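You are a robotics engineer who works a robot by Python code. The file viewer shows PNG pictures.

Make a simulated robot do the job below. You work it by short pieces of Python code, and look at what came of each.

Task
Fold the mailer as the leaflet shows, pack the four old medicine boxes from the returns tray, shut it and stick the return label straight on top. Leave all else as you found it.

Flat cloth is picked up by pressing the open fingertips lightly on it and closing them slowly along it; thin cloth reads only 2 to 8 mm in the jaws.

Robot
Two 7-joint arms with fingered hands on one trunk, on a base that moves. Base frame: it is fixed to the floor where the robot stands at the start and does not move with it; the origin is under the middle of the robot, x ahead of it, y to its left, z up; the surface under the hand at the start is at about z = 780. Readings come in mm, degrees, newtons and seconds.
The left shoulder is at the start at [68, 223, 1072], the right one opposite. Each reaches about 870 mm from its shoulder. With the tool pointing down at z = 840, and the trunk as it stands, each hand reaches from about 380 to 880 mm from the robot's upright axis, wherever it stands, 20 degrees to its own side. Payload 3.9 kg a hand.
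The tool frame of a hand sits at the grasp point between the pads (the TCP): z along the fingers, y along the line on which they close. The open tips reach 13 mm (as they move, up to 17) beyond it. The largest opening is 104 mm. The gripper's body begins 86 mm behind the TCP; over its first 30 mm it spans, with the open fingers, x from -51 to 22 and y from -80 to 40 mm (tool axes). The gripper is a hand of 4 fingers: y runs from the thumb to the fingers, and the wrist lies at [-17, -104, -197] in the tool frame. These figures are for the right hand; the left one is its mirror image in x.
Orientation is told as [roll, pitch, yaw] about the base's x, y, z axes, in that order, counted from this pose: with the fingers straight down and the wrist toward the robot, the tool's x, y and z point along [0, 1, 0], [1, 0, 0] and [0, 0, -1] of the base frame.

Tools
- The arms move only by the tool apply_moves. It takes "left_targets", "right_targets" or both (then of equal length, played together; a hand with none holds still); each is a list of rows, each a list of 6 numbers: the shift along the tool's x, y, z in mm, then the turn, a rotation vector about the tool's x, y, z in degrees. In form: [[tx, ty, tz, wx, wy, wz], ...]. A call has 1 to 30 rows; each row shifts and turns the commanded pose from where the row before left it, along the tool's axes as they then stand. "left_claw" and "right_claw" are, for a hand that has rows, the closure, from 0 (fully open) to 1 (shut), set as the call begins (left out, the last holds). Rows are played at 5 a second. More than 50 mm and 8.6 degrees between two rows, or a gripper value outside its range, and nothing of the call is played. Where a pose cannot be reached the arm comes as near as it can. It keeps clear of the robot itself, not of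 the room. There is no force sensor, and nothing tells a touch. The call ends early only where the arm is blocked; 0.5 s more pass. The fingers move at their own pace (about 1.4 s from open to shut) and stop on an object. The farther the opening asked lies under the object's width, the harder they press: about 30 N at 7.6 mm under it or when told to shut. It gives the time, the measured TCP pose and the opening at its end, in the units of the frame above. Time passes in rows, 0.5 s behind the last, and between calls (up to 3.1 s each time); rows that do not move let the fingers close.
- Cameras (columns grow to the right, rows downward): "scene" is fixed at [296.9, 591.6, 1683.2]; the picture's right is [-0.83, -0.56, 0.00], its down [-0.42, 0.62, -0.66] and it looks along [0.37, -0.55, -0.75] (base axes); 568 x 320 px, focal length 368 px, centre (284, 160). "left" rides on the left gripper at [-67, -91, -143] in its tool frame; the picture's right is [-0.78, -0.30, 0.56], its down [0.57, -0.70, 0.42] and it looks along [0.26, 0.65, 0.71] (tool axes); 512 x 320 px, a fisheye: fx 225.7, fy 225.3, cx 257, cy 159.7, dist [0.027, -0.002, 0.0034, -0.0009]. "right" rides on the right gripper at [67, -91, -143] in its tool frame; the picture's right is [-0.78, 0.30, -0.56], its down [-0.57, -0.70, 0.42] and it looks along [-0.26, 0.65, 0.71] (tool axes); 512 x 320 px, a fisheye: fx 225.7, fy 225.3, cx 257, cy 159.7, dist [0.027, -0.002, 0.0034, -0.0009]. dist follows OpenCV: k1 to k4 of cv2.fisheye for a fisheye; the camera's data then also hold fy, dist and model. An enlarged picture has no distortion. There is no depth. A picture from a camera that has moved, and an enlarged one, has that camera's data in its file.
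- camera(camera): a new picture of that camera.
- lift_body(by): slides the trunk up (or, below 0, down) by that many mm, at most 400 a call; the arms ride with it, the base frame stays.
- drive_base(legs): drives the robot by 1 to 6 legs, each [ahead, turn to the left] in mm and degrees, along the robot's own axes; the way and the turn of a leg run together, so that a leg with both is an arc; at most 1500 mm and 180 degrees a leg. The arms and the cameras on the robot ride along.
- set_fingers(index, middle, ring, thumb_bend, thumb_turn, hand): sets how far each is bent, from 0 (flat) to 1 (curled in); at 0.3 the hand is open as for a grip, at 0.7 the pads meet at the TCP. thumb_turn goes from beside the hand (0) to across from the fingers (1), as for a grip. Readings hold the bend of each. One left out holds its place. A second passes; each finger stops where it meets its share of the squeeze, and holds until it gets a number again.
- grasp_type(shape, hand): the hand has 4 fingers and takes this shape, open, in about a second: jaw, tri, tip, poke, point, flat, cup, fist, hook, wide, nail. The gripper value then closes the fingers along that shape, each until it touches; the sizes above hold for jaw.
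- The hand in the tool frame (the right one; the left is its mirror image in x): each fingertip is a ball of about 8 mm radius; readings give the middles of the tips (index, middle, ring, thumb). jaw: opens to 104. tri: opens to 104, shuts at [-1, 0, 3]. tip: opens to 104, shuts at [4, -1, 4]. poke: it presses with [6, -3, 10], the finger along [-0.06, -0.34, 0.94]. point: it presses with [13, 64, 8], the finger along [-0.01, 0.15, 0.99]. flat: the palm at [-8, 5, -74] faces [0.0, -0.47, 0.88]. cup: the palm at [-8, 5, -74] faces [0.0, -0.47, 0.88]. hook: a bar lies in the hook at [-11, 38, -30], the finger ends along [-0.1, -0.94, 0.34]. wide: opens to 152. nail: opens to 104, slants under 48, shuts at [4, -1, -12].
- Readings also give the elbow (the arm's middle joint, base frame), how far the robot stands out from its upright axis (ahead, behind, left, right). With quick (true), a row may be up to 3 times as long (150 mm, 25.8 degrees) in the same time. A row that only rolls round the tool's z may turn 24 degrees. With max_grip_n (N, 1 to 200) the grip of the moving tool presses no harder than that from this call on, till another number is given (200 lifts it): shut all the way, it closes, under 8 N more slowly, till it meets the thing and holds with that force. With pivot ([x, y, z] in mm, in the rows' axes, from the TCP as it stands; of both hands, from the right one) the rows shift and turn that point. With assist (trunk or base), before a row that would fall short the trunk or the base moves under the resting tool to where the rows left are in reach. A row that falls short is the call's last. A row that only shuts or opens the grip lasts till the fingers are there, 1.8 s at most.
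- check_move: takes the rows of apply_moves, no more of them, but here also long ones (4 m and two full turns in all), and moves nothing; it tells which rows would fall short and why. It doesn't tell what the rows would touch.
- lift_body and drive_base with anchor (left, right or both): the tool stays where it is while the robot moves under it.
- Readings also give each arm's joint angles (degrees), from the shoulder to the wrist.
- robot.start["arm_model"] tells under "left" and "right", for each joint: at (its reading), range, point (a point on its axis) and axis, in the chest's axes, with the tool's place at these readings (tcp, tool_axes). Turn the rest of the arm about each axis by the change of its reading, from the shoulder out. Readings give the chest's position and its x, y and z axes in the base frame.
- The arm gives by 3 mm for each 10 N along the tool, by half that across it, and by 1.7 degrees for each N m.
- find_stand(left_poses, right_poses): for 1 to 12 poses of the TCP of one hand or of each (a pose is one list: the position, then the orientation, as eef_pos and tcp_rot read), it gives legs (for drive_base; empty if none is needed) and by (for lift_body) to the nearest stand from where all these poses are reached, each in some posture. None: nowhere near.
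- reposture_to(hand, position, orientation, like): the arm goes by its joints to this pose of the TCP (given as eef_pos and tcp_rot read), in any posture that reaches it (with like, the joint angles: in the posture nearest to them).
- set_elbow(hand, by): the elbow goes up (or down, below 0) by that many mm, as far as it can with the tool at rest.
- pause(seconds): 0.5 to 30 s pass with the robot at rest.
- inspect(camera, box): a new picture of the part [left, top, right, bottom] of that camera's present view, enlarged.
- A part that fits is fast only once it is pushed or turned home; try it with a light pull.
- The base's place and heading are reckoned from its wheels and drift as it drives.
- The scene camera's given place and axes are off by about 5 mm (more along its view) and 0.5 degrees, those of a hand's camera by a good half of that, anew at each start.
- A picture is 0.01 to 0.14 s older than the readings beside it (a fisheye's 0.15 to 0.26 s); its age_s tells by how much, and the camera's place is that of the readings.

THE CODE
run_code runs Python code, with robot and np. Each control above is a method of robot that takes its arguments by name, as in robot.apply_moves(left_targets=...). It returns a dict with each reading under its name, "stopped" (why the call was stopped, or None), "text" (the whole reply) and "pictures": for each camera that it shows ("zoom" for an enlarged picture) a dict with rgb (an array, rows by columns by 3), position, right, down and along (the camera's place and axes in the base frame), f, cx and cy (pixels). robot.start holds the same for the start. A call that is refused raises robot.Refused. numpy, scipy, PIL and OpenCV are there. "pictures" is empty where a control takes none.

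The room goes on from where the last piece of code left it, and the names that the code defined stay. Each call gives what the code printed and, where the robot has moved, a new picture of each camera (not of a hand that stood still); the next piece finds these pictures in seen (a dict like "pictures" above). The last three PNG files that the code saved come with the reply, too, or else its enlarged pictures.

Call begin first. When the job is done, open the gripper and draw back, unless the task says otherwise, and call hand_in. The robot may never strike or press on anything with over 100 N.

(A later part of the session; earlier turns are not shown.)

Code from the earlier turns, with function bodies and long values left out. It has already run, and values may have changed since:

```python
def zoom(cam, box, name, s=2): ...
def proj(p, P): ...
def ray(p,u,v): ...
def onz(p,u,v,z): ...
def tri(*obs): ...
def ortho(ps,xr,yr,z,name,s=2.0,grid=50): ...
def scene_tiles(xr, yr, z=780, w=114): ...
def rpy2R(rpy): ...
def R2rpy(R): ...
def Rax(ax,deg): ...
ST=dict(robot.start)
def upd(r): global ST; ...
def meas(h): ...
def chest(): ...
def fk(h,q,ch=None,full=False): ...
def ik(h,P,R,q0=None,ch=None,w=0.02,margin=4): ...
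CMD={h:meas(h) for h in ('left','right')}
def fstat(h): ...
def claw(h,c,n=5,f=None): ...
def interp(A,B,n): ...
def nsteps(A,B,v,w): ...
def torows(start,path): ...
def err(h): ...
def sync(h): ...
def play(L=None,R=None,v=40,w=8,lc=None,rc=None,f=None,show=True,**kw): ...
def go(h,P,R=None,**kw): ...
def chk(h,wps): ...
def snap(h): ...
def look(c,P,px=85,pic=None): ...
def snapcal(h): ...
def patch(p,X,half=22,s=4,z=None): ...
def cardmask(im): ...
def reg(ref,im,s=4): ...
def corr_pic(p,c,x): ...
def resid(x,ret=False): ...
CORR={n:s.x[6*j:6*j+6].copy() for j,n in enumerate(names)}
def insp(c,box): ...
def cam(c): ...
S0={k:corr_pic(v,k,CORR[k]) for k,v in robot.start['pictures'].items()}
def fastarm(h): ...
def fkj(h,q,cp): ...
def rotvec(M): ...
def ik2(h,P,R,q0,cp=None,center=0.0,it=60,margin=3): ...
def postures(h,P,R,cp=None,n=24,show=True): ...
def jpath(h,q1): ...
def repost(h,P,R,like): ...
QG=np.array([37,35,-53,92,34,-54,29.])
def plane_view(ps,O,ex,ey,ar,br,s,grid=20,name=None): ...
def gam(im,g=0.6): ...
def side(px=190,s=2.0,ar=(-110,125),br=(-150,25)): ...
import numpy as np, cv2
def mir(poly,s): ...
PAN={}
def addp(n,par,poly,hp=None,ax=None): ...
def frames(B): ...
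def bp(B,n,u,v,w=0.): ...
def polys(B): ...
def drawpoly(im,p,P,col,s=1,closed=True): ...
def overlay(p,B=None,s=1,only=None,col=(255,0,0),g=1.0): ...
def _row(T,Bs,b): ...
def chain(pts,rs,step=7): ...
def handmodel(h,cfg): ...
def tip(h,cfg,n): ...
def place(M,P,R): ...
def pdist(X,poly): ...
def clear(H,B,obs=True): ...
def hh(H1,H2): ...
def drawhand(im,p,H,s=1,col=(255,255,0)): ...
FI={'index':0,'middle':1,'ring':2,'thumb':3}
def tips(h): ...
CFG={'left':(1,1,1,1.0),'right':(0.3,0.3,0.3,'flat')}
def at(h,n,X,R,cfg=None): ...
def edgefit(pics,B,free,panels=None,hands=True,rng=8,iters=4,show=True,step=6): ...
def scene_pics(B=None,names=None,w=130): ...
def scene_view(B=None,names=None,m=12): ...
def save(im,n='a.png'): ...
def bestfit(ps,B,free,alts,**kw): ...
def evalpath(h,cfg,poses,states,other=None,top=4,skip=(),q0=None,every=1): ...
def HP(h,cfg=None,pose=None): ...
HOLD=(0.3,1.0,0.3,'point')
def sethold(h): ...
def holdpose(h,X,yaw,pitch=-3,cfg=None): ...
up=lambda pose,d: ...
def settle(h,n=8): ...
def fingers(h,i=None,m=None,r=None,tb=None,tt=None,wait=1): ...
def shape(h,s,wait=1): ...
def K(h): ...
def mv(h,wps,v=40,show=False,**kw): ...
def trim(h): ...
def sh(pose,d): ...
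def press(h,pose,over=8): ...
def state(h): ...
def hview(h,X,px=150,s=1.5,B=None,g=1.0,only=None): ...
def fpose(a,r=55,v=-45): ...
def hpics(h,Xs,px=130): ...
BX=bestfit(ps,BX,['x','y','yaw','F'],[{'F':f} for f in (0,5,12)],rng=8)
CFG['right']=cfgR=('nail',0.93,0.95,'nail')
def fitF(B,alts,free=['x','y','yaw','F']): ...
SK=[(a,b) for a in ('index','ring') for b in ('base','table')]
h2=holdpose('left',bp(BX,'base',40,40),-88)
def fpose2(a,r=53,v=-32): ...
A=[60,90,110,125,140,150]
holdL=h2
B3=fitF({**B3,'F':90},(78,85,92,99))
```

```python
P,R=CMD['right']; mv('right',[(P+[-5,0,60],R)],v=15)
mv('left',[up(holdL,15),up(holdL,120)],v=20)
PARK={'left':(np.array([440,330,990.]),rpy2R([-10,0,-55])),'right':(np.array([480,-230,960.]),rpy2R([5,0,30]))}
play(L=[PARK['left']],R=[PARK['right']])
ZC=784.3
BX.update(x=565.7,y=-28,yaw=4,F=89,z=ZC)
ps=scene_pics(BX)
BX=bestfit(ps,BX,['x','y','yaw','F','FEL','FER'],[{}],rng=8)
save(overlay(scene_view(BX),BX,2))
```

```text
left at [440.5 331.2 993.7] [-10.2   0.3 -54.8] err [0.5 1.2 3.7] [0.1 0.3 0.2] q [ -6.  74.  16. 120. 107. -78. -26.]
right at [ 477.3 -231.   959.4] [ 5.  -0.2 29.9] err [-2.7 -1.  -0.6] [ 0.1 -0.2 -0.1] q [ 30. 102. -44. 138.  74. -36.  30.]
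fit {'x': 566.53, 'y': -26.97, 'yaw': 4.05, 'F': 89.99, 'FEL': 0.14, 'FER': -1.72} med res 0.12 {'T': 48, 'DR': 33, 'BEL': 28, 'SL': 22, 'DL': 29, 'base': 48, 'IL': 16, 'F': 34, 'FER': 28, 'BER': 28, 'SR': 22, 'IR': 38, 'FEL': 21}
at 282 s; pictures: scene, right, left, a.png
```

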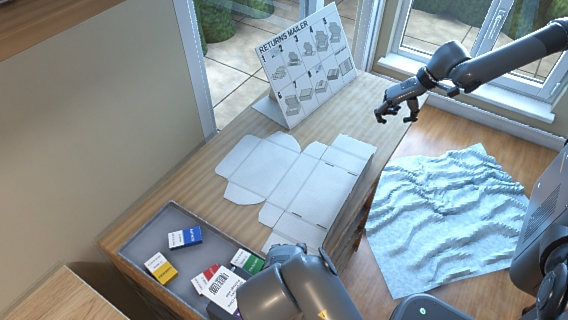

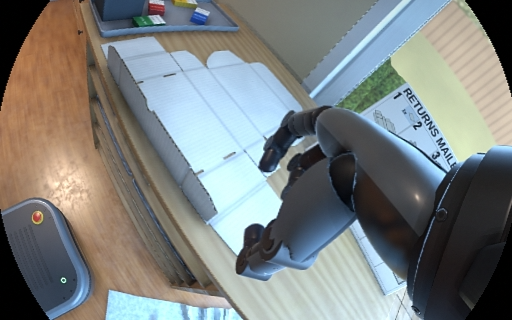

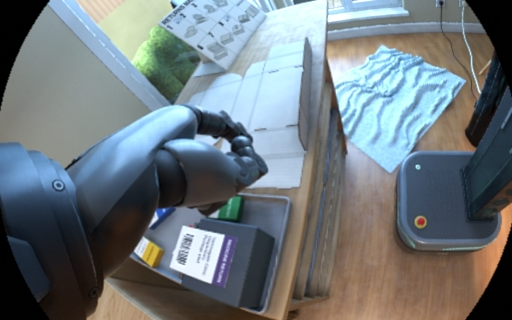

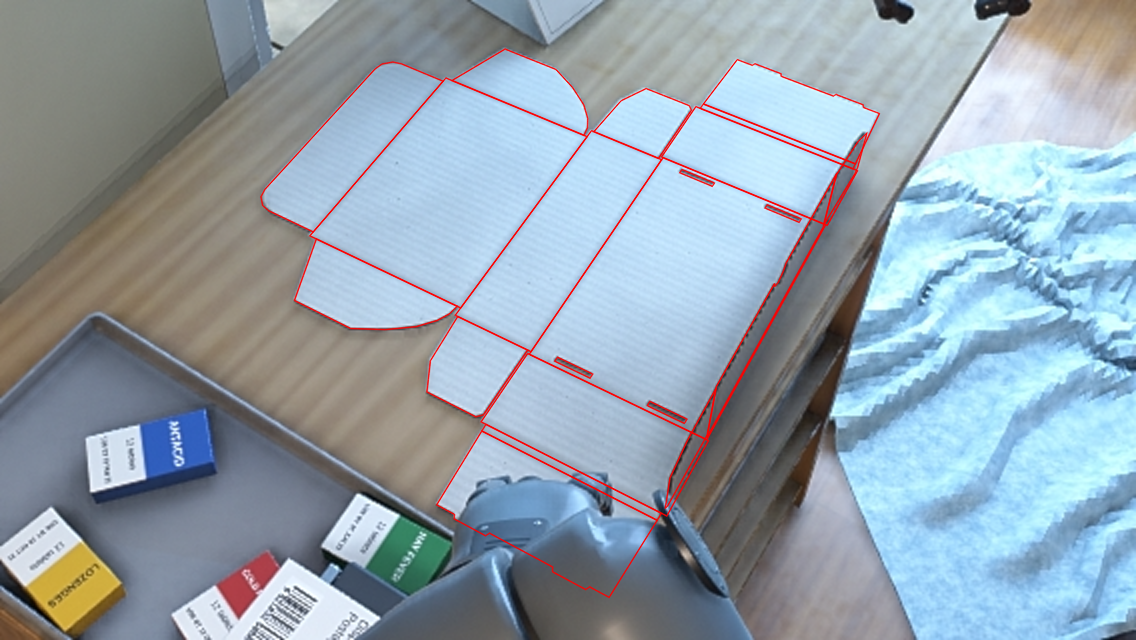

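```python
BX.update(FEL=0,FER=0)
ZS=783.2   # top of the card by touch
def BT(B=None,**kw): return {**(B or BX),'z':ZS,**kw}
JAW=(0.3,0.3,0.3,0.3); NAILC=(1.0,0.93,0.95,'nail')
def rel(B,n,pose):
    R,t=frames(B)[n]; return R.T@(pose[0]-t),R.T@pose[1]
def absp(B,n,rp):
    R,t=frames(B)[n]; return R@rp[0]+t,R@rp[1]
def jawhold(h,B,u,v,yaw,tilt=1.0):
    sg=1 if h=='right' else -1; R=Rax('z',yaw)@rpy2R([3*sg,tilt,0]); return bp(B,'base',u,v,8.3)-R@np.array([-11*sg,60,4.]),R
holdR=jawhold('right',BT(),12,50,72)
SKH=[(a,b) for a in ('index','ring','middle','thumb') for b in ('base','table')]
def nailpose(h,B,n,u,v,yaw,tilt=6,w=0):
    """thumb nail tip on the table at (u,v) of panel n"""
    R=Rax('z',yaw)@rpy2R([0,tilt,0]); t=np.array([1.0*(1 if h=='right' else -1),-32.3+5.2,-12.8+9.3]); return bp(B,n,u,v,-2+w)-R@t,R
for dz in (0,-70,-130):
    ST_=ST['chest position']; ST['chest position']=[ST_[0],ST_[1],ST_[2]+dz]; print('dz',dz)
    evalpath('right',JAW,[holdR]*2,[BT(B=a) if 0 else {**BT(),'B':a} for a in (0,95)],skip=SKH,q0=QG)
    for yaw in (-40,-55):
        p0=nailpose('left',BT(),'DL',196,158.3,yaw); rp=rel(BT(),'lid',p0)
        S=[{**BT(),'B':a} for a in (0,45)]
        evalpath('left',NAILC,[absp(b,'lid',rp) for b in S],S,other=HP('right',JAW,holdR),q0=QG,top=5)
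    ST['chest position']=ST_
```

```text
dz 0
0 [546. -30. 797.] ik 0.0 mg 48  thumb/F 21 ring/B 33 index/F 48 palm/F 50
1 [546. -30. 797.] ik 0.0 mg 48  thumb/F 21 ring/B 25 ring/lid 26 palm/lid 27
0 [772. 128. 775.] ik 32.7 mg 30 hh 133 thumb/DL 0 thumb/table 1 middle/DL 7 middle/table 10 ring/DL 13
1 [736. 126. 877.] ik 0.0 mg 60 hh 92 thumb/DL 0 middle/DL 7 ring/DL 13 index/DL 15 middle/lid 17
0 [767. 124. 775.] ik 45.8 mg 11 hh 147 thumb/DL 0 thumb/table 1 middle/DL 7 middle/table 10 middle/lid 10
1 [732. 121. 873.] ik 1125.0 mg 3 hh 111 thumb/DL 0 middle/DL 7 middle/lid 10 ring/DL 13 index/DL 15
dz -70
0 [546. -30. 797.] ik 0.0 mg 40  thumb/F 21 ring/B 33 index/F 48 palm/F 50
1 [546. -30. 797.] ik 0.0 mg 40  thumb/F 21 ring/B 25 ring/lid 26 palm/lid 27
0 [772. 128. 775.] ik 5.1 mg 14 hh 133 thumb/DL 0 thumb/table 1 middle/DL 7 middle/table 10 ring/DL 13
1 [736. 126. 877.] ik 1116.3 mg 3 hh 92 thumb/DL 0 middle/DL 7 ring/DL 13 index/DL 15 middle/lid 17
0 [767. 124. 775.] ik 19.5 mg 15 hh 147 thumb/DL 0 thumb/table 1 middle/DL 7 middle/table 10 middle/lid 10
1 [732. 121. 873.] ik 1080.5 mg 3 hh 111 thumb/DL 0 middle/DL 7 middle/lid 10 ring/DL 13 index/DL 15
dz -130
0 [546. -30. 797.] ik 0.0 mg 36  thumb/F 21 ring/B 33 index/F 48 palm/F 50
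1 [546. -30. 797.] ik 0.0 mg 36  thumb/F 21 ring/B 25 ring/lid 26 palm/lid 27
0 [772. 128. 775.] ik 0.0 mg 34 hh 133 thumb/DL 0 thumb/table 1 middle/DL 7 middle/table 10 ring/DL 13
1 [736. 126. 877.] ik 0.0 mg 47 hh 92 thumb/DL 0 middle/DL 7 ring/DL 13 index/DL 15 middle/lid 17
0 [767. 124. 775.] ik 7.6 mg 13 hh 147 thumb/DL 0 thumb/table 1 middle/DL 7 middle/table 10 middle/lid 10
1 [732. 121. 873.] ik 1061.9 mg 3 hh 111 thumb/DL 0 middle/DL 7 middle/lid 10 ring/DL 13 index/DL 15
at 282 s; pictures: none, as the robot has not moved
```

```python
pl=cam('left'); zs=[look('left',[150,-150,0],px=110,pic=pl),look('left',[150,150,0],px=110,pic=pl)]
pr=cam('right'); zr=[look('right',[230,-130,0],px=110,pic=pr)]
a=ortho(zs,(-100,560),(-400,350),0,None,s=0.9,grid=50); b=ortho(zr,(-100,560),(-400,350),0,None,s=0.9,grid=50)
save(np.hstack([a,b])); save(np.hstack([gam(z['rgb']) for z in zs+zr]),'b.png'); print(pl['position'],pr['position'])
```

```text
[ 353.3  379.7 1144.1] [ 371.5 -229.5 1107. ]
at 282 s; pictures: a.png, b.png
```

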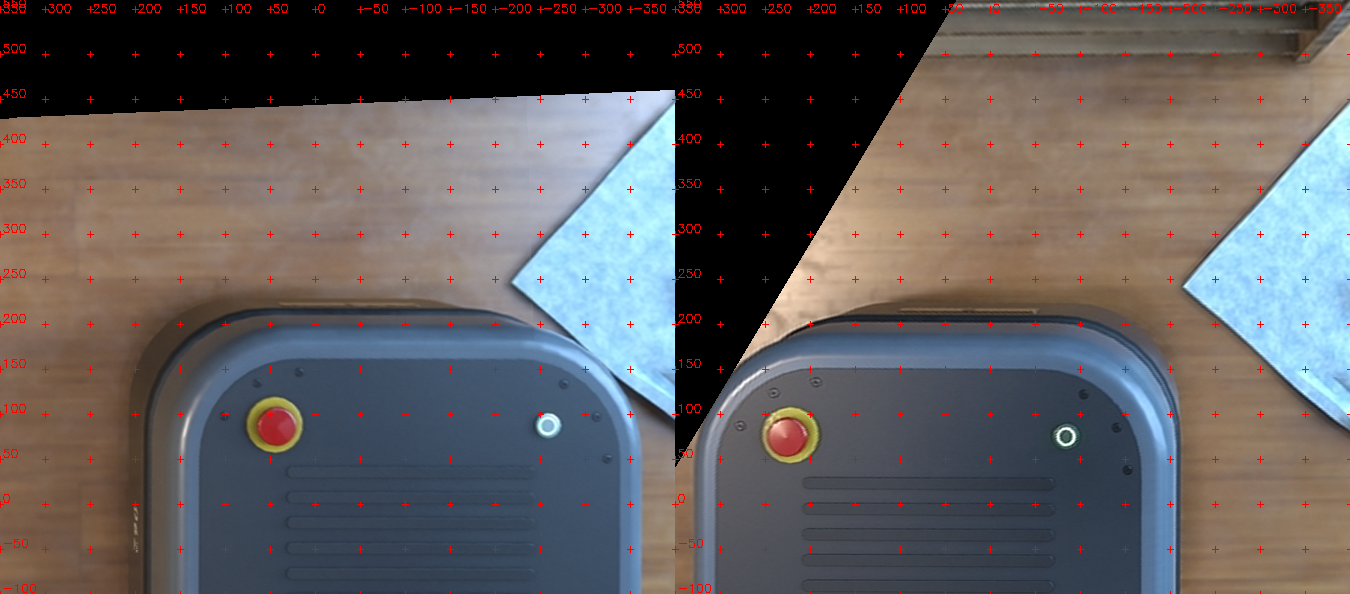

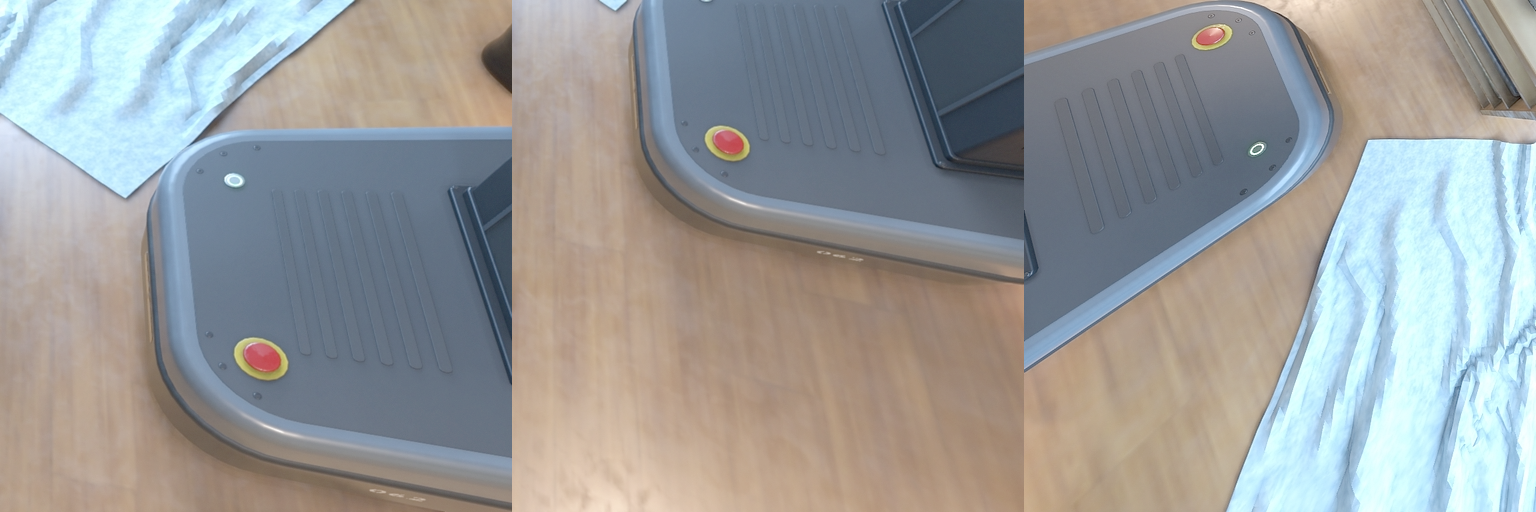

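```python
def corner_view(h):
    p=cam(h); return p
play(L=[(np.array([420,300,1000.]),PARK['left'][1])],R=[(np.array([440,-260,980.]),PARK['right'][1])],show=False)
r=upd(robot.drive_base(legs=[[45,15],[45,-15]])); upd(robot.pause(seconds=1)); sync('left'); sync('right')
print(ST['robot x, y, heading'],ST['chest position'],ST['chest axes'])
pr=cam('right'); zr=[look('right',[260,-180,0],px=110,pic=pr)]
save(ortho(zr,(0,560),(-400,150),0,None,s=0.9,grid=50))
```

```text
[85.3, 11.5, 0.1] [89.1, 11.9, 1192.1] [[1.0, 0.0022, -0.0001], [-0.0022, 1.0, 0.0], [0.0001, 0.0, 1.0]]
at 287 s; pictures: scene, right, left, a.png
```

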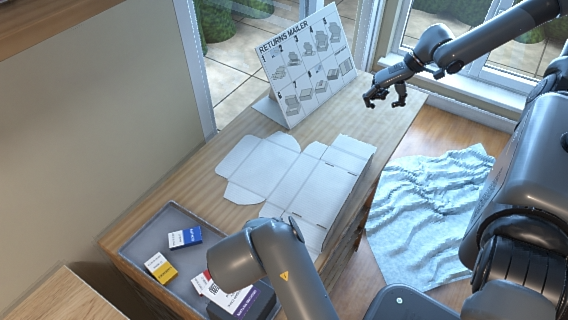

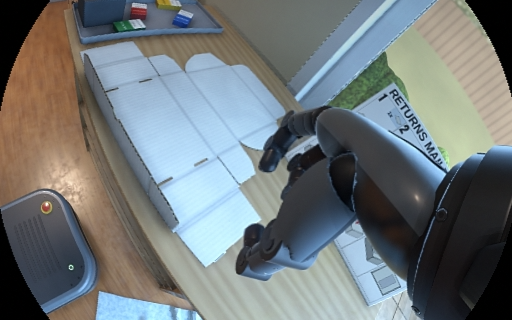

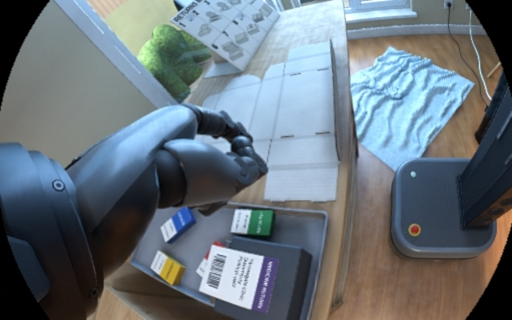

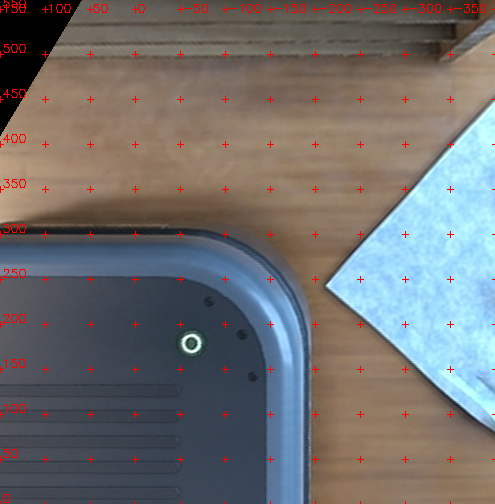

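```python
def blankpics(h,px=120): return hpics(h,[bp(BX,'base',*uv) for uv in ((0,110),(0,-110),(140,130),(140,-130),(280,100),(280,-100))],px)
res=[]
for h,P,rpy in (('right',[540,-220,930],[5,0,30]),('right',[600,-170,900],[0,5,10]),('right',[560,-240,940],[0,10,0]),('left',[560,200,960],[-5,0,-30]),('left',[610,130,930],[0,5,-10]),('left',[540,200,960],[0,10,0])):
    mv(h,[(np.array(P,float),rpy2R(rpy))]); upd(robot.pause(seconds=0.6))
    b=edgefit(blankpics(h),BX,['x','y','z','yaw'],rng=6,panels=[n for n in PAN if n[0]!='F'],show=False); res.append([b[k] for k in ('x','y','z','yaw')]); print(h,res[-1])
print(np.mean(res,0),[BX[k] for k in ('x','y','z','yaw')])
save(overlay(cam('left'),BX,2))
```

```text
right [568.2, -25.69, 783.97, 4.07]
right [566.83, -25.84, 784.04, 4.16]
right [566.54, -25.2, 784.0, 4.1]
left [566.92, -26.88, 784.02, 4.13]
left [567.05, -26.66, 784.18, 4.21]
left [568.01, -26.54, 784.17, 4.23]
[567.3 -26.1 784.1   4.2] [566.53, -26.97, 784.3, 4.05]
at 298 s; pictures: scene, right, left, a.png
```

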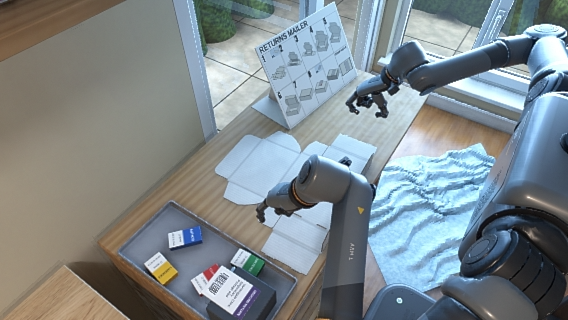

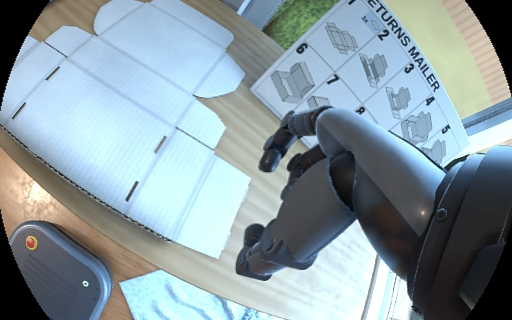

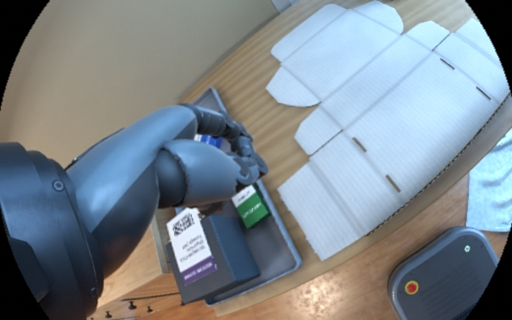

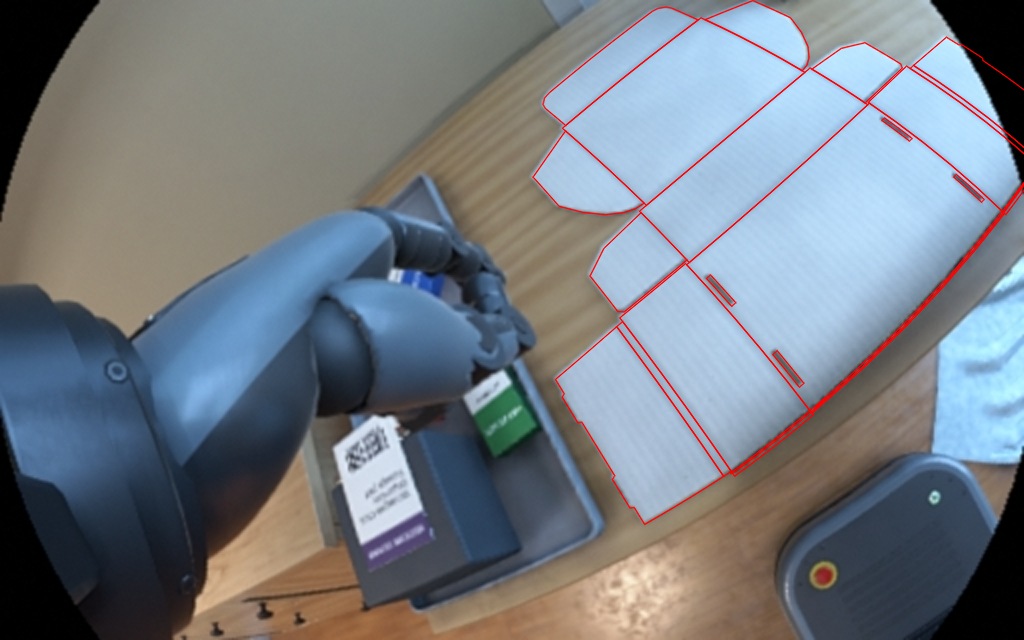

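```python
A_=np.array([S0['scene'][k] for k in ('right','down','along')]); CORR['scene'][:3]+=A_@np.array([0.8,0.8,0]); ZC=784.1
BX.update(x=567.3,y=-26.1,z=ZC,yaw=4.15)
shape('right','jaw'); CFG['right']=JAW; fstat('right')
shape('left','nail'); claw('left',0.5); settle('left'); fstat('left'); NAIL=('nail',0.93,0.95,'nail'); CFG['left']=NAIL
holdR=jawhold('right',BT(),12,55,72)
RN=Rax('z',18)@rpy2R([0,3,0])
def lidpose(a,inw=0.,w=None,lid=0,R=None):
    """index ball centre; inw: how far inside the edge; w: height over the card's top plane"""
    B={**BT(),'B':a,'lid':lid}; return at('left','index',bp(B,'lid',274.3-0.94*inw,122-0.336*inw,7.2 if w is None else w),RN if R is None else R)
evalpath('right',JAW,[holdR]*2,[{**BT(),'B':a} for a in (0,95)],skip=SKH,q0=QG)
S=[(0,-12,7.2),(0,0,7.2),(20,2,3),(45,10,-10),(60,14,-10),(75,14,-10)]
evalpath('left',NAIL,[lidpose(*s_) for s_ in S],[{**BT(),'B':s_[0]} for s_ in S],other=HP('right',JAW,holdR),top=5)
print(chk('left',[up(lidpose(0,-12),100)]+[lidpose(*s_) for s_ in S])); print(chk('right',[up(holdR,110),holdR]))
```

```text
right w 100.9 bend [0.32, 0.3, 0.3, 0.29, 0.98] tips [[12.0, 59.0, 1.8], [-10.9, 59.9, 4.1], [-35.2, 58.9, 0.3], [-0.2, -59.8, 0.9]]
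left w 52.1 bend [0.57, 0.93, 0.95, 0.4, 1.0] tips [[-10.3, 33.4, -8.6], [10.6, -4.5, -45.1], [30.3, -7.2, -54.6], [0.0, -34.3, -10.1]]
0 [547. -24. 797.] ik 0.0 mg 28  thumb/F 20 ring/B 33 index/SL 46 index/F 48
1 [547. -24. 797.] ik 0.0 mg 28  thumb/F 20 ring/B 25 ring/lid 26 palm/lid 27
0 [808. 120. 784.] ik 0.0 mg 42 hh 134 index/table 5 index/DL 5 thumb/DL 6 thumb/table 9 thumb/lid 12
1 [797. 115. 784.] ik 0.0 mg 41 hh 123 index/DL 2 index/table 5 thumb/DL 6 thumb/table 9 thumb/lid 10
2 [782. 113. 847.] ik 0.0 mg 37 hh 139 index/DL -1 index/lid 10 middle/DL 15 index/T 16 ring/DL 23
3 [738. 107. 904.] ik 0.0 mg 26 hh 125 index/DL -5 middle/DL 1 index/lid 6 ring/DL 12 index/T 13
4 [699. 103. 933.] ik 0.0 mg 20 hh 115 index/DL -5 middle/DL -1 index/lid 4 index/T 9 ring/DL 11
5 [654. 100. 954.] ik 0.0 mg 17 hh 111 index/DL -4 middle/DL -0 index/lid 5 index/T 6 ring/DL 13
every row is in reach
left fingertips at the last pose, as now bent (base frame): [[690.0, 101.0, 962.0], [650.0, 110.0, 1001.0], [642.0, 128.0, 1009.0], [622.0, 90.0, 967.0]]
every row is in reach
right fingertips at the last pose, as now bent (base frame): [[554.0, 35.0, 795.0], [576.0, 28.0, 792.0], [599.0, 20.0, 794.0], [528.0, -82.0, 797.0]]
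at 306 s; pictures: scene, right, left
```

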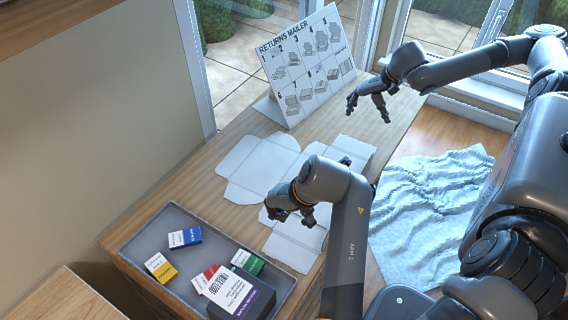

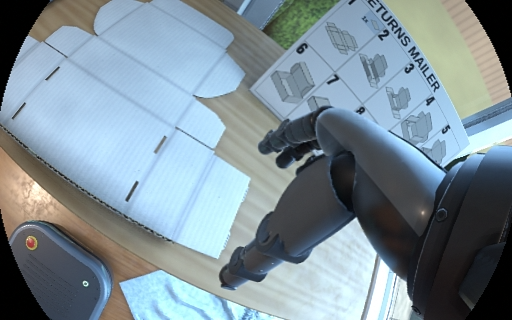

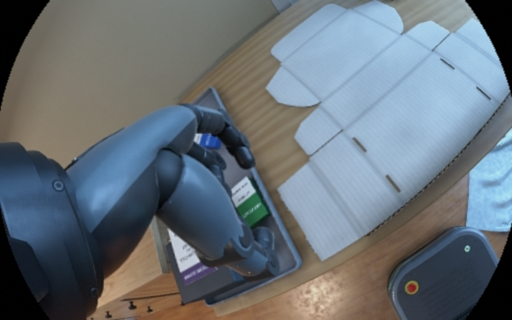

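```python
mv('right',[(np.array([530,-150,950.]),holdR[1]),up(holdR,110)]); press('right',holdR,9); state('right')
p0=lidpose(0,-14)
mv('left',[(np.array([700,150,920.]),p0[1]),up(p0,60),up(p0,10)],v=25); trim('left')
for d in (6,3,1,-1,-3):
    mv('left',[up(p0,d)],v=3); print(d,'err',*err('left'),'tips z',tips('left')[[0,3],2],ST['left_bend'])
z=look('left',tips('left')[0],px=70); zr=look('right',tips('left')[0],px=50)
save(np.hstack([overlay(z,BX,1.4,g=0.7),overlay(zr,BX,1.4,g=0.7)]))
```

```text
right at [548.8 -23.1 794.6] [ 2.3 -0.5 72.1] err [2.3 0.9 6.5] [ 1.2 -1.1  0.1] q [ 30.  49. -56. 116.  60. -52. -11.]
right tcp [548.8 -23.1 794.6] err [2.3 0.9 6.5] [ 1.2 -1.1  0.1] tips [[555.5, 36.8, 793.8], [577.4, 29.7, 791.8], [600.4, 22.2, 793.4], [530.6, -80.0, 793.2]] [0.32, 0.31, 0.3, 0.29, 0.98]
6 err [-0.  -0.2 -1.3] [ 0.2  0.3 -0.1] tips z [795.  800.3] [0.57, 0.93, 0.95, 0.4, 1.0]
3 err [-0.   0.6 -1.7] [ 0.2  0.4 -0.1] tips z [791.5 797. ] [0.57, 0.93, 0.95, 0.4, 1.0]
1 err [-0.6  0.1 -0.1] [ 0.2  0.3 -0.1] tips z [791.2 796.5] [0.57, 0.93, 0.95, 0.4, 1.0]
-1 err [-0.6  0.3 -1.5] [ 0.2  0.3 -0.1] tips z [787.8 793.1] [0.57, 0.93, 0.95, 0.4, 1.0]
-3 err [ 0.2 -0.   1. ] [ 0.2  0.3 -0.1] tips z [788.3 793.6] [0.58, 0.93, 0.95, 0.4, 1.0]
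at 323 s; pictures: scene, right, left, a.png
```

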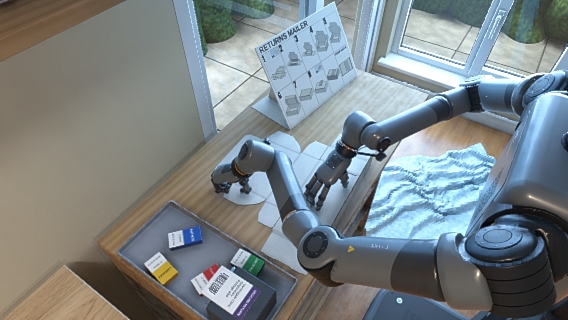

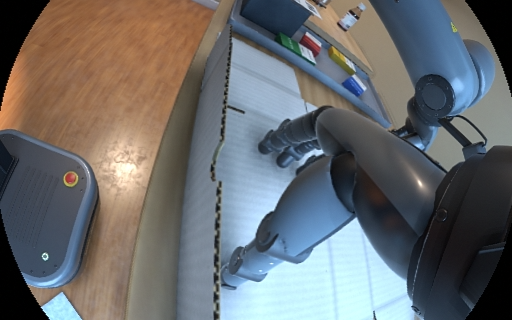

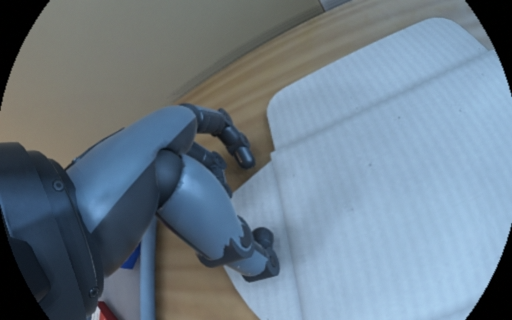

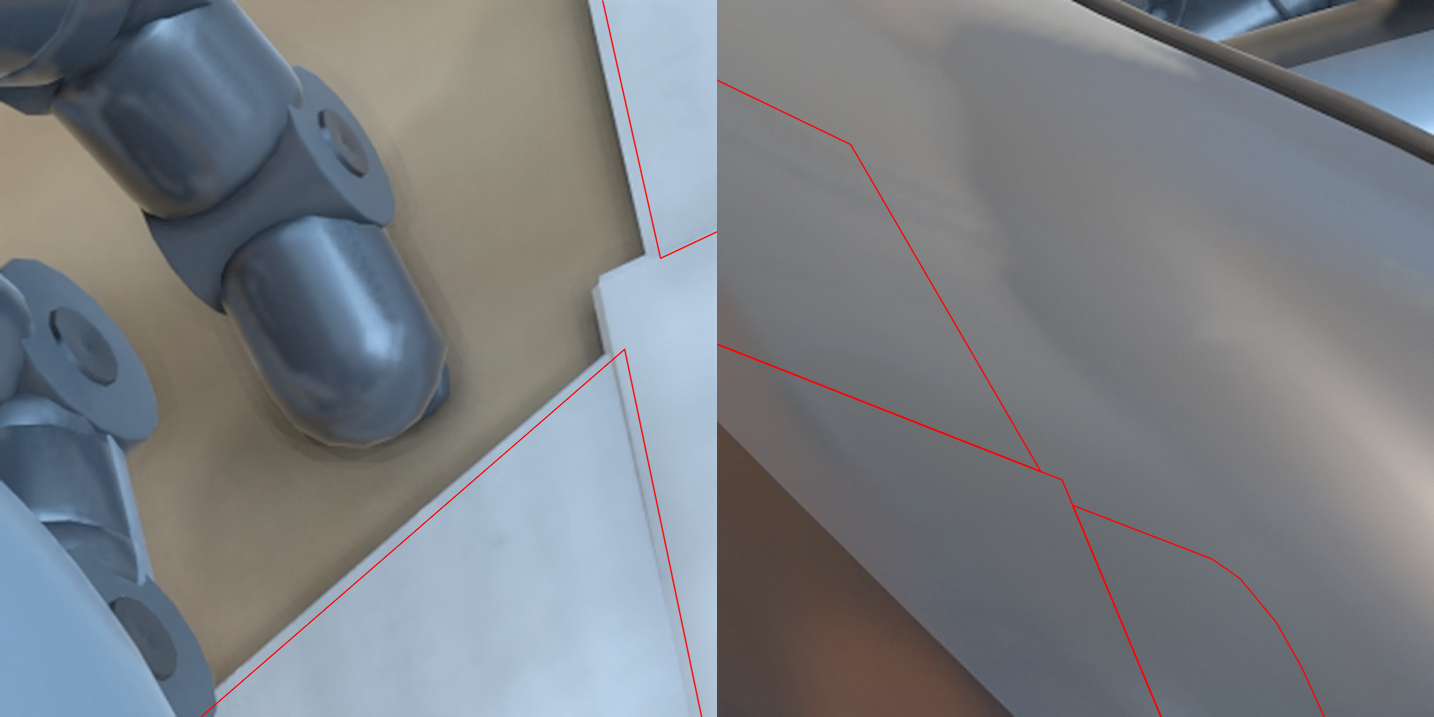

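```python
for d in (-4.5,-6):
    mv('left',[up(p0,d)],v=3); print(d,'err',*err('left'),'tips z',tips('left')[[0,3],2],ST['left_fingertips'][0],ST['left_fingertips'][3])
z=look('left',tips('left')[0],px=70); zs=look('scene',tips('left')[0],px=40)
save(np.hstack([overlay(z,None,1.25,g=0.7),overlay(zs,None,2,g=0.7)]))
```

```text
-4.5 err [-0.3 -0.3  2.4] [ 0.1  0.3 -0.1] tips z [788.2 793.5] [-10.3, 33.4, -8.6] [0.0, -34.3, -10.1]
-6 err [-0.  -0.3  3.8] [ 0.2 -0.2 -0. ] tips z [788.7 793.6] [-9.4, 32.5, -8.9] [0.8, -35.0, -10.5]
at 324 s; pictures: scene, a.png
```

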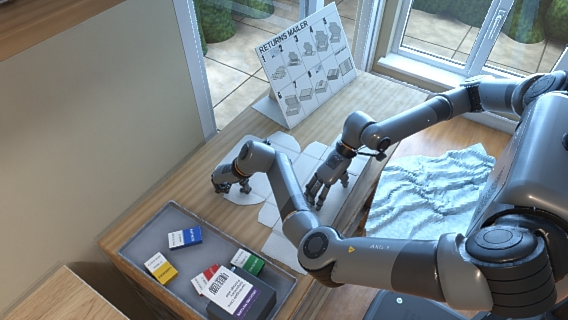

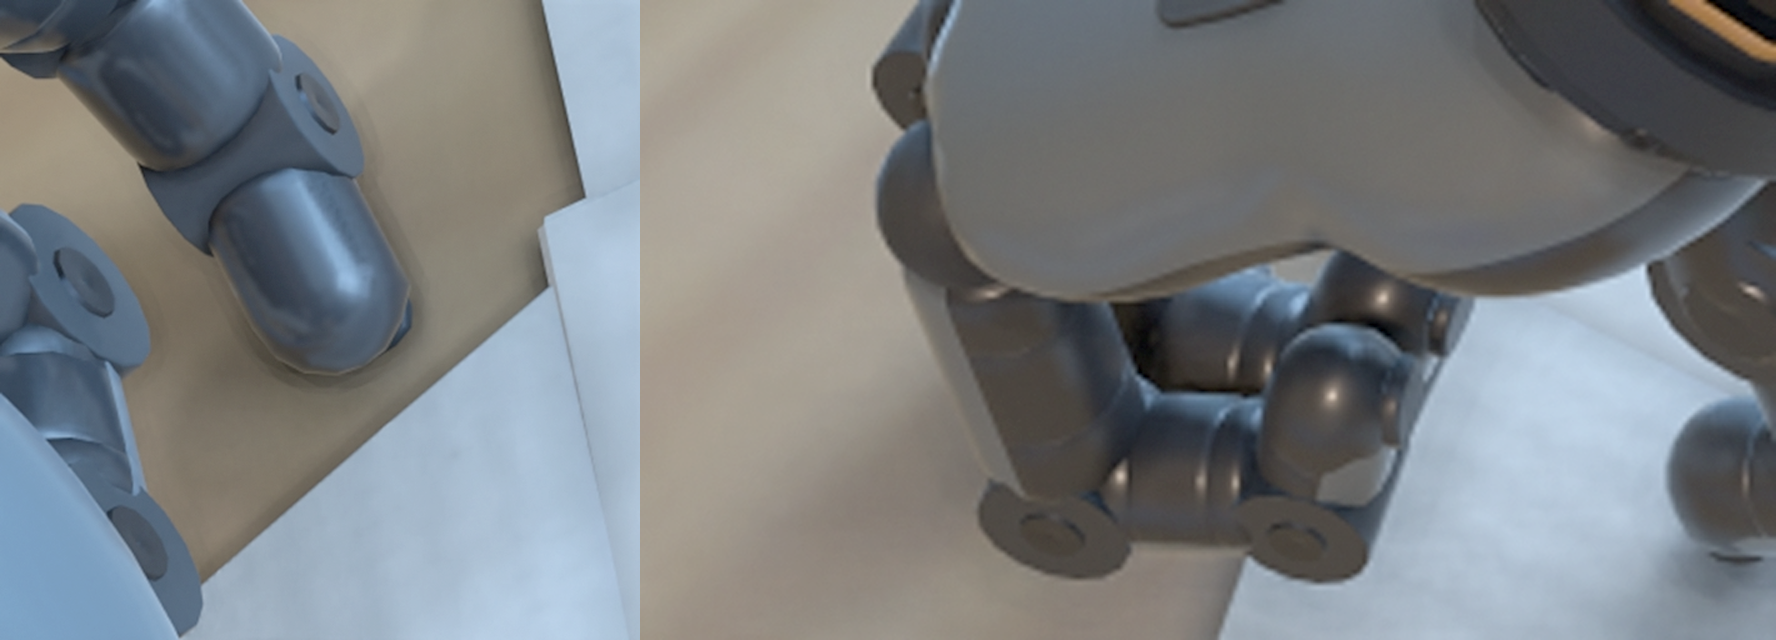

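```python
DZ=-5.5
def lidview(B=None):
    z=look('left',tips('left')[0],px=70); z2=look('left',bp(B or BX,'lid',260,40),px=150)
    save(np.hstack([overlay(z,B or BX,1.3,g=0.7),overlay(z2,B or BX,1.3)]))
mv('left',[up(lidpose(0,1.5),DZ)],v=1.5,show=True); fstat('left')
ps=hpics('left',[bp(BX,'lid',*uv) for uv in ((290,100),(300,-60),(160,110))],120)
B1=edgefit(ps,BX,['x','y','yaw','B'],rng=5,panels=['T','lid','DL','DR','B','BEL']); lidview()
```

```text
left at [799.8 116.1 781.4] [ 0.1  2.6 18.2] err [3.3 2.5 3.7] [ 0.2 -0.3  0.2] q [ 51.  22. -60.  61.  23. -64.  74.]
left w 52.2 bend [0.55, 0.93, 0.95, 0.4, 1.0] tips [[-10.2, 34.7, -9.3], [10.6, -4.5, -45.1], [30.3, -7.2, -54.6], [0.1, -34.8, -10.1]]
fit {'x': 567.72, 'y': -24.9, 'yaw': 4.27, 'B': 0.24} med res 0.18 {'T': 43, 'DL': 9, 'DR': 3}
at 327 s; pictures: scene, left, a.png
```

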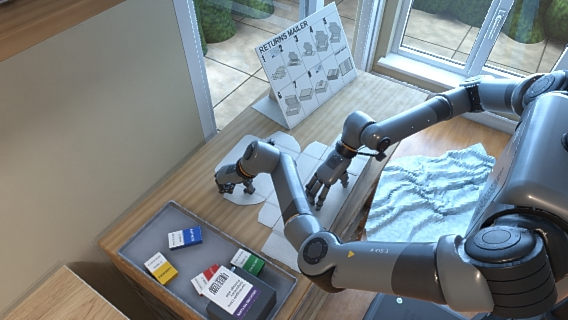

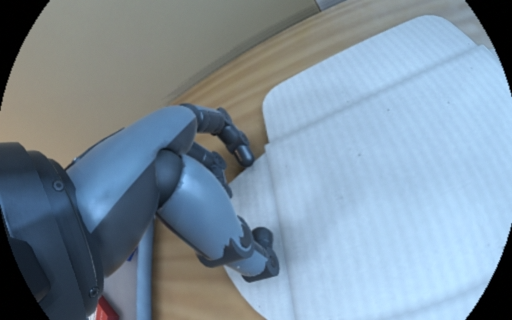

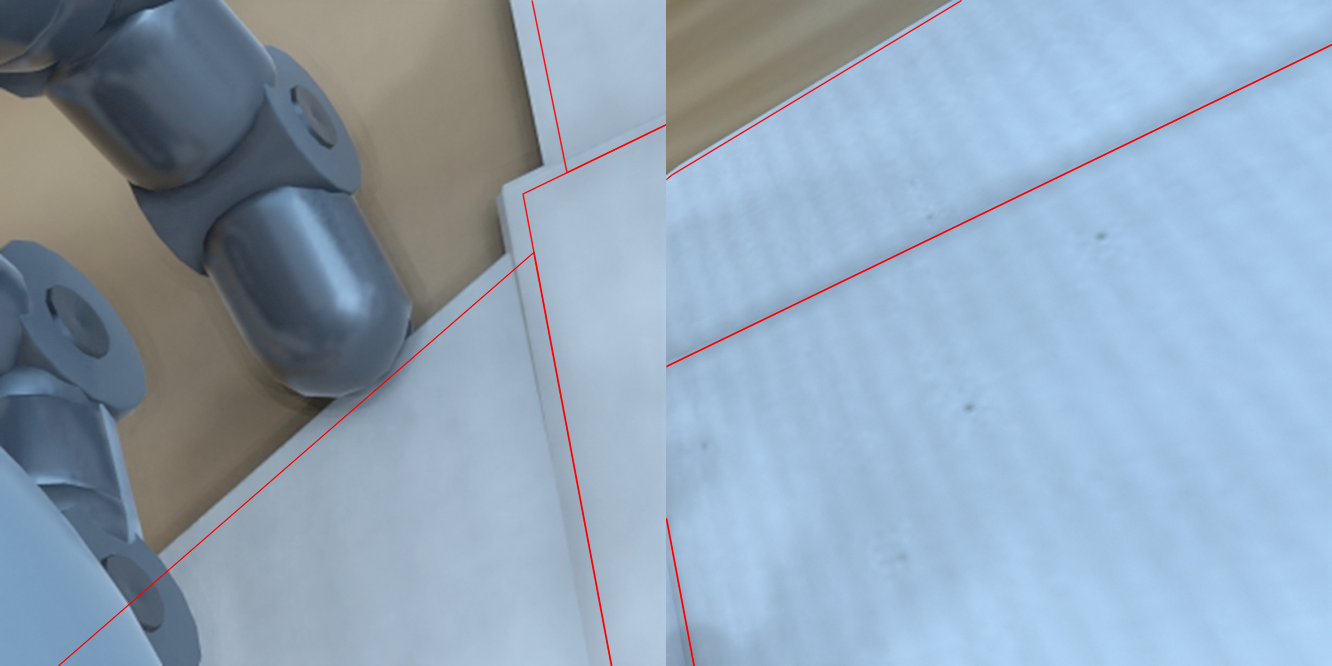

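```python
mv('left',[up(lidpose(0,3),DZ),up(lidpose(0,3),-1)]+[up(lidpose(a,3),-1) for a in (1,2,3,4.5)],v=1.5,show=True); fstat('left')
ps=hpics('left',[bp(BX,'lid',*uv) for uv in ((290,100),(300,-60),(160,110))],120)+scene_pics(BX,['T','DL'])
B1=bestfit(ps,BX,['x','y','yaw','B','lid','DL'],[{'B':0},{'B':2},{'B':4}],rng=5,panels=['T','lid','DL','DR','B','BEL']); lidview(B1)
```

```text
left at [792.4 115.4 795.7] [ 0.1  2.9 18.6] err [ 0.9  2.4 -1.7] [ 0.1 -0.1  0.6] q [ 51.  24. -59.  66.  24. -68.  74.]
left w 51.7 bend [0.58, 0.93, 0.95, 0.4, 1.0] tips [[-10.2, 32.4, -9.1], [10.6, -4.5, -45.1], [30.3, -7.2, -54.6], [0.1, -34.8, -10.1]]
fit {'x': 559.92, 'y': -28.58, 'yaw': 4.28, 'B': 3.4, 'lid': 1.19, 'DL': 0.91} med res 0.16 {'T': 55, 'DL': 23, 'DR': 4, 'BEL': 1}
at 331 s; pictures: scene, left, a.png
```

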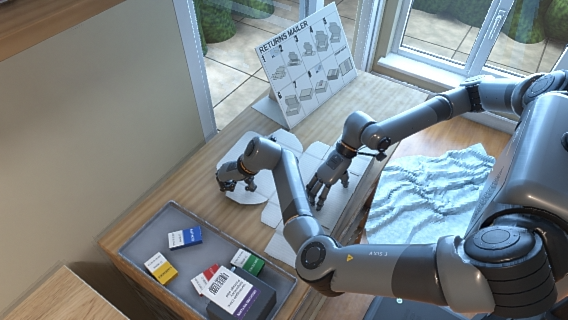

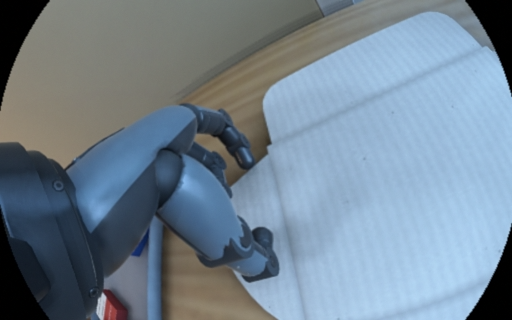

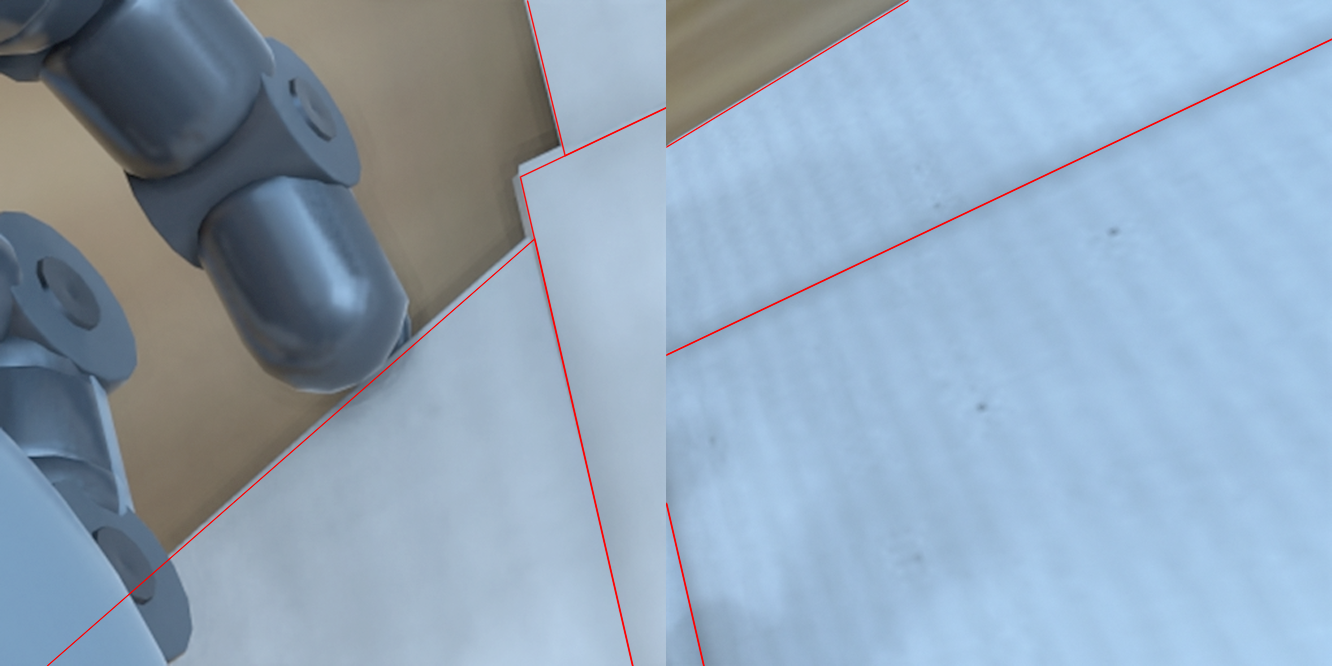

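```python
mv('right',[up(holdR,-13)],v=3,show=True)
def inframe(B,n,X): R_,t_=frames(B)[n]; return (np.asarray(X)-t_)@R_
def arc_about(B,n,pose,da,rotfrac=0.,extra=(0,0,0)):
    """carry a hand pose whose contact point is X about the crease of n"""
    pass
def rot_about(B,n,X,da):
    T=frames(B); R_,t_=T[PAN[n]['par']]; hp=R_@PAN[n]['hp']+t_; ax=R_@PAN[n]['ax']; return Rax(ax,da)@(np.asarray(X)-hp)+hp, ax
def cmdtip(h,n): return CMD[h][0]+CMD[h][1]@np.array(ST[h+'_fingertips'][FI[n]])
def carry(h,fn,B,n,da,rotfrac=0.,dr=0.,step=2.,t=None):
    """waypoints that take the fingertip round the crease of n by da degrees, changing its radius by dr"""
    t=np.array(ST[h+'_fingertips'][FI[fn]],float) if t is None else t; P0,R0_=CMD[h]; X0=P0+R0_@t; T=frames(B); R_,t_=T[PAN[n]['par']]; hp=R_@PAN[n]['hp']+t_; ax=R_@PAN[n]['ax']
    rad=(X0-hp)-ax*((X0-hp)@ax); rad/=np.linalg.norm(rad); out=[]
    for f in np.linspace(0,1,int(np.ceil(abs(da)/step))+1)[1:]:
        X=Rax(ax,da*f)@(X0+rad*dr*f-hp)+hp; R=Rax(ax,da*f*rotfrac)@R0_; out.append((X-R@t,R))
    return out
print(inframe(B1,'lid',tips('left')[0]))
mv('left',carry('left','index',B1,'B',16,0.0,-3.5),v=8,show=True); fstat('left')
def fitlid(B,alts,free=['x','y','yaw','B','lid','DL']):
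    ps=hpics('left',[bp(B,'lid',*uv) for uv in ((290,100),(300,-60),(160,110))],130)+scene_pics(B,['T','DL','DR','IL'])+hpics('right',[bp(B,'F',-130,60)],130)
    B=bestfit(ps,B,free,alts,rng=8); lidview(B); print('index in lid frame',inframe(B,'lid',tips('left')[0])); return B
B1=fitlid({**B1,'B':16,'lid':4},[{'B':b,'lid':l} for b,l in ((0,0),(13,6),(17,3),(20,0))])
```

```text
right at [548.9 -22.5 793.9] [ 2.1 -1.3 72.3] err [2.4 1.5 9.8] [ 1.9 -1.6  0.3] q [ 30.  49. -56. 116.  60. -51. -12.]
[278.2 125.3   4.2]
left at [777.6 112.5 852. ] [-0.1  2.8 18.7] err [3.  0.8 1. ] [-0.  -0.2  0.7] q [ 51.  29. -56.  78.  25. -77.  74.]
left w 51.8 bend [0.57, 0.93, 0.95, 0.4, 1.0] tips [[-9.5, 33.3, -8.8], [10.6, -4.5, -45.1], [30.3, -7.2, -54.6], [0.1, -34.8, -10.1]]
fit {'x': 560.98, 'y': -30.14, 'yaw': 4.25, 'B': 9.35, 'lid': 17.05, 'DL': 1.58} med res 0.40 {'T': 67, 'DL': 25, 'DR': 22, 'BEL': 20, 'BER': 22, 'SR': 5, 'IL': 39, 'F': 14, 'FEL': 19, 'SL': 11, 'base': 7}
index in lid frame [278.9 125.4   3.8]
at 334 s; pictures: scene, left, a.png
```

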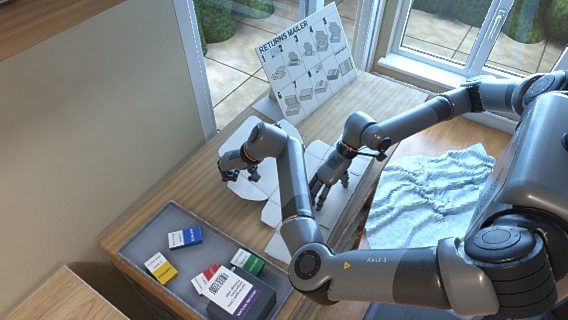

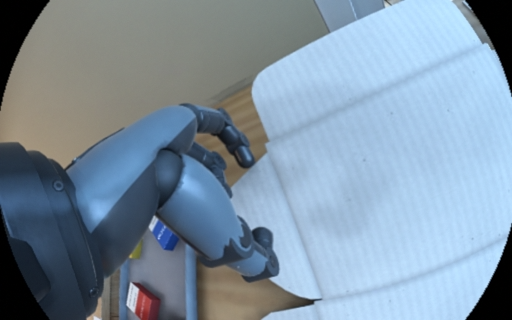

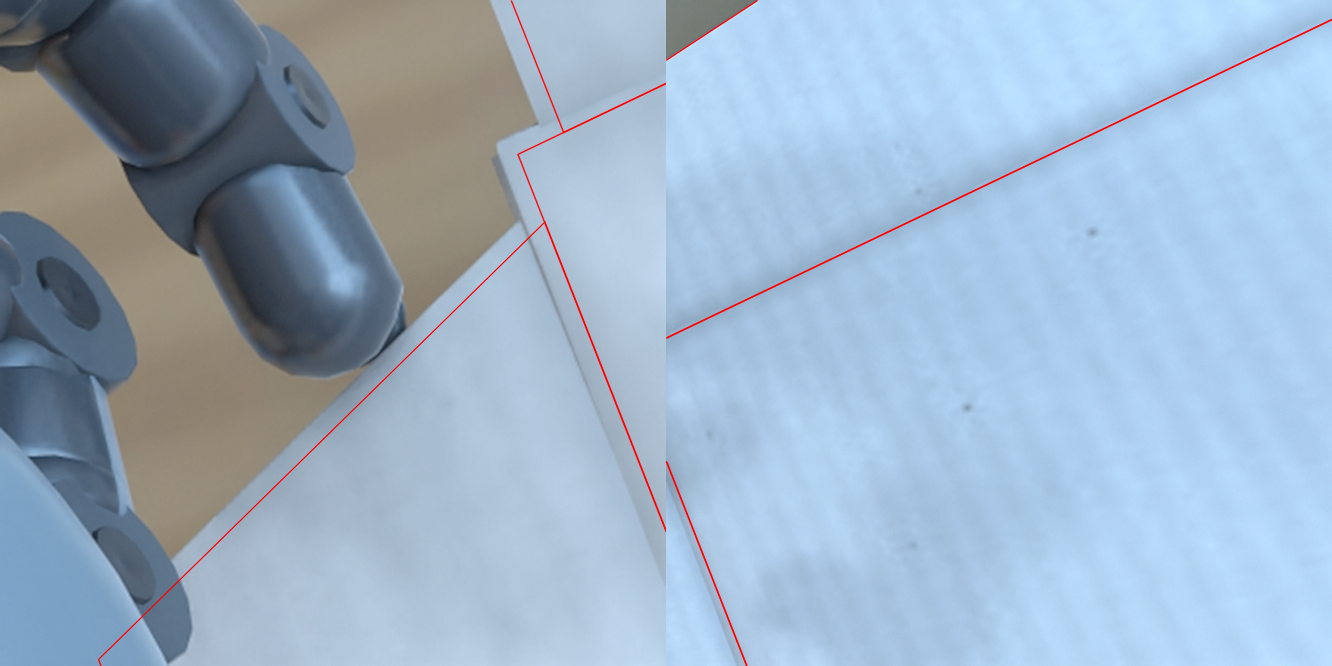

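```python
mv('left',carry('left','index',B1,'B',20,0.7,-3.0),v=8,show=True); fstat('left')
B1=fitlid({**B1,'B':25,'lid':24},[{'B':b,'lid':l} for b,l in ((2,6),(22,28),(27,20),(32,14))])
save(overlay(scene_view(B1),B1,1.6),'b.png')
```

```text
left at [736.3 109.3 899.5] [ -3.2 -10.5  18.5] err [-2.2  0.3  0.3] [0.1 0.1 0.3] q [ 44.  37. -57.  99.  10. -81.  84.]
left w 51.8 bend [0.58, 0.93, 0.95, 0.4, 1.0] tips [[-9.5, 33.3, -8.8], [10.6, -4.5, -45.1], [30.3, -7.2, -54.6], [0.1, -34.8, -10.1]]
fit {'x': 560.44, 'y': -28.71, 'yaw': 4.41, 'B': 0.17, 'lid': 7.03, 'DL': 3.03} med res 0.43 {'T': 89, 'DL': 60, 'DR': 27, 'BEL': 37, 'BER': 6, 'SR': 4, 'SL': 15, 'IL': 44, 'F': 16, 'FEL': 28, 'base': 8}
index in lid frame [234.1 122.9 119.9]
at 337 s; pictures: scene, left, a.png, b.png
```

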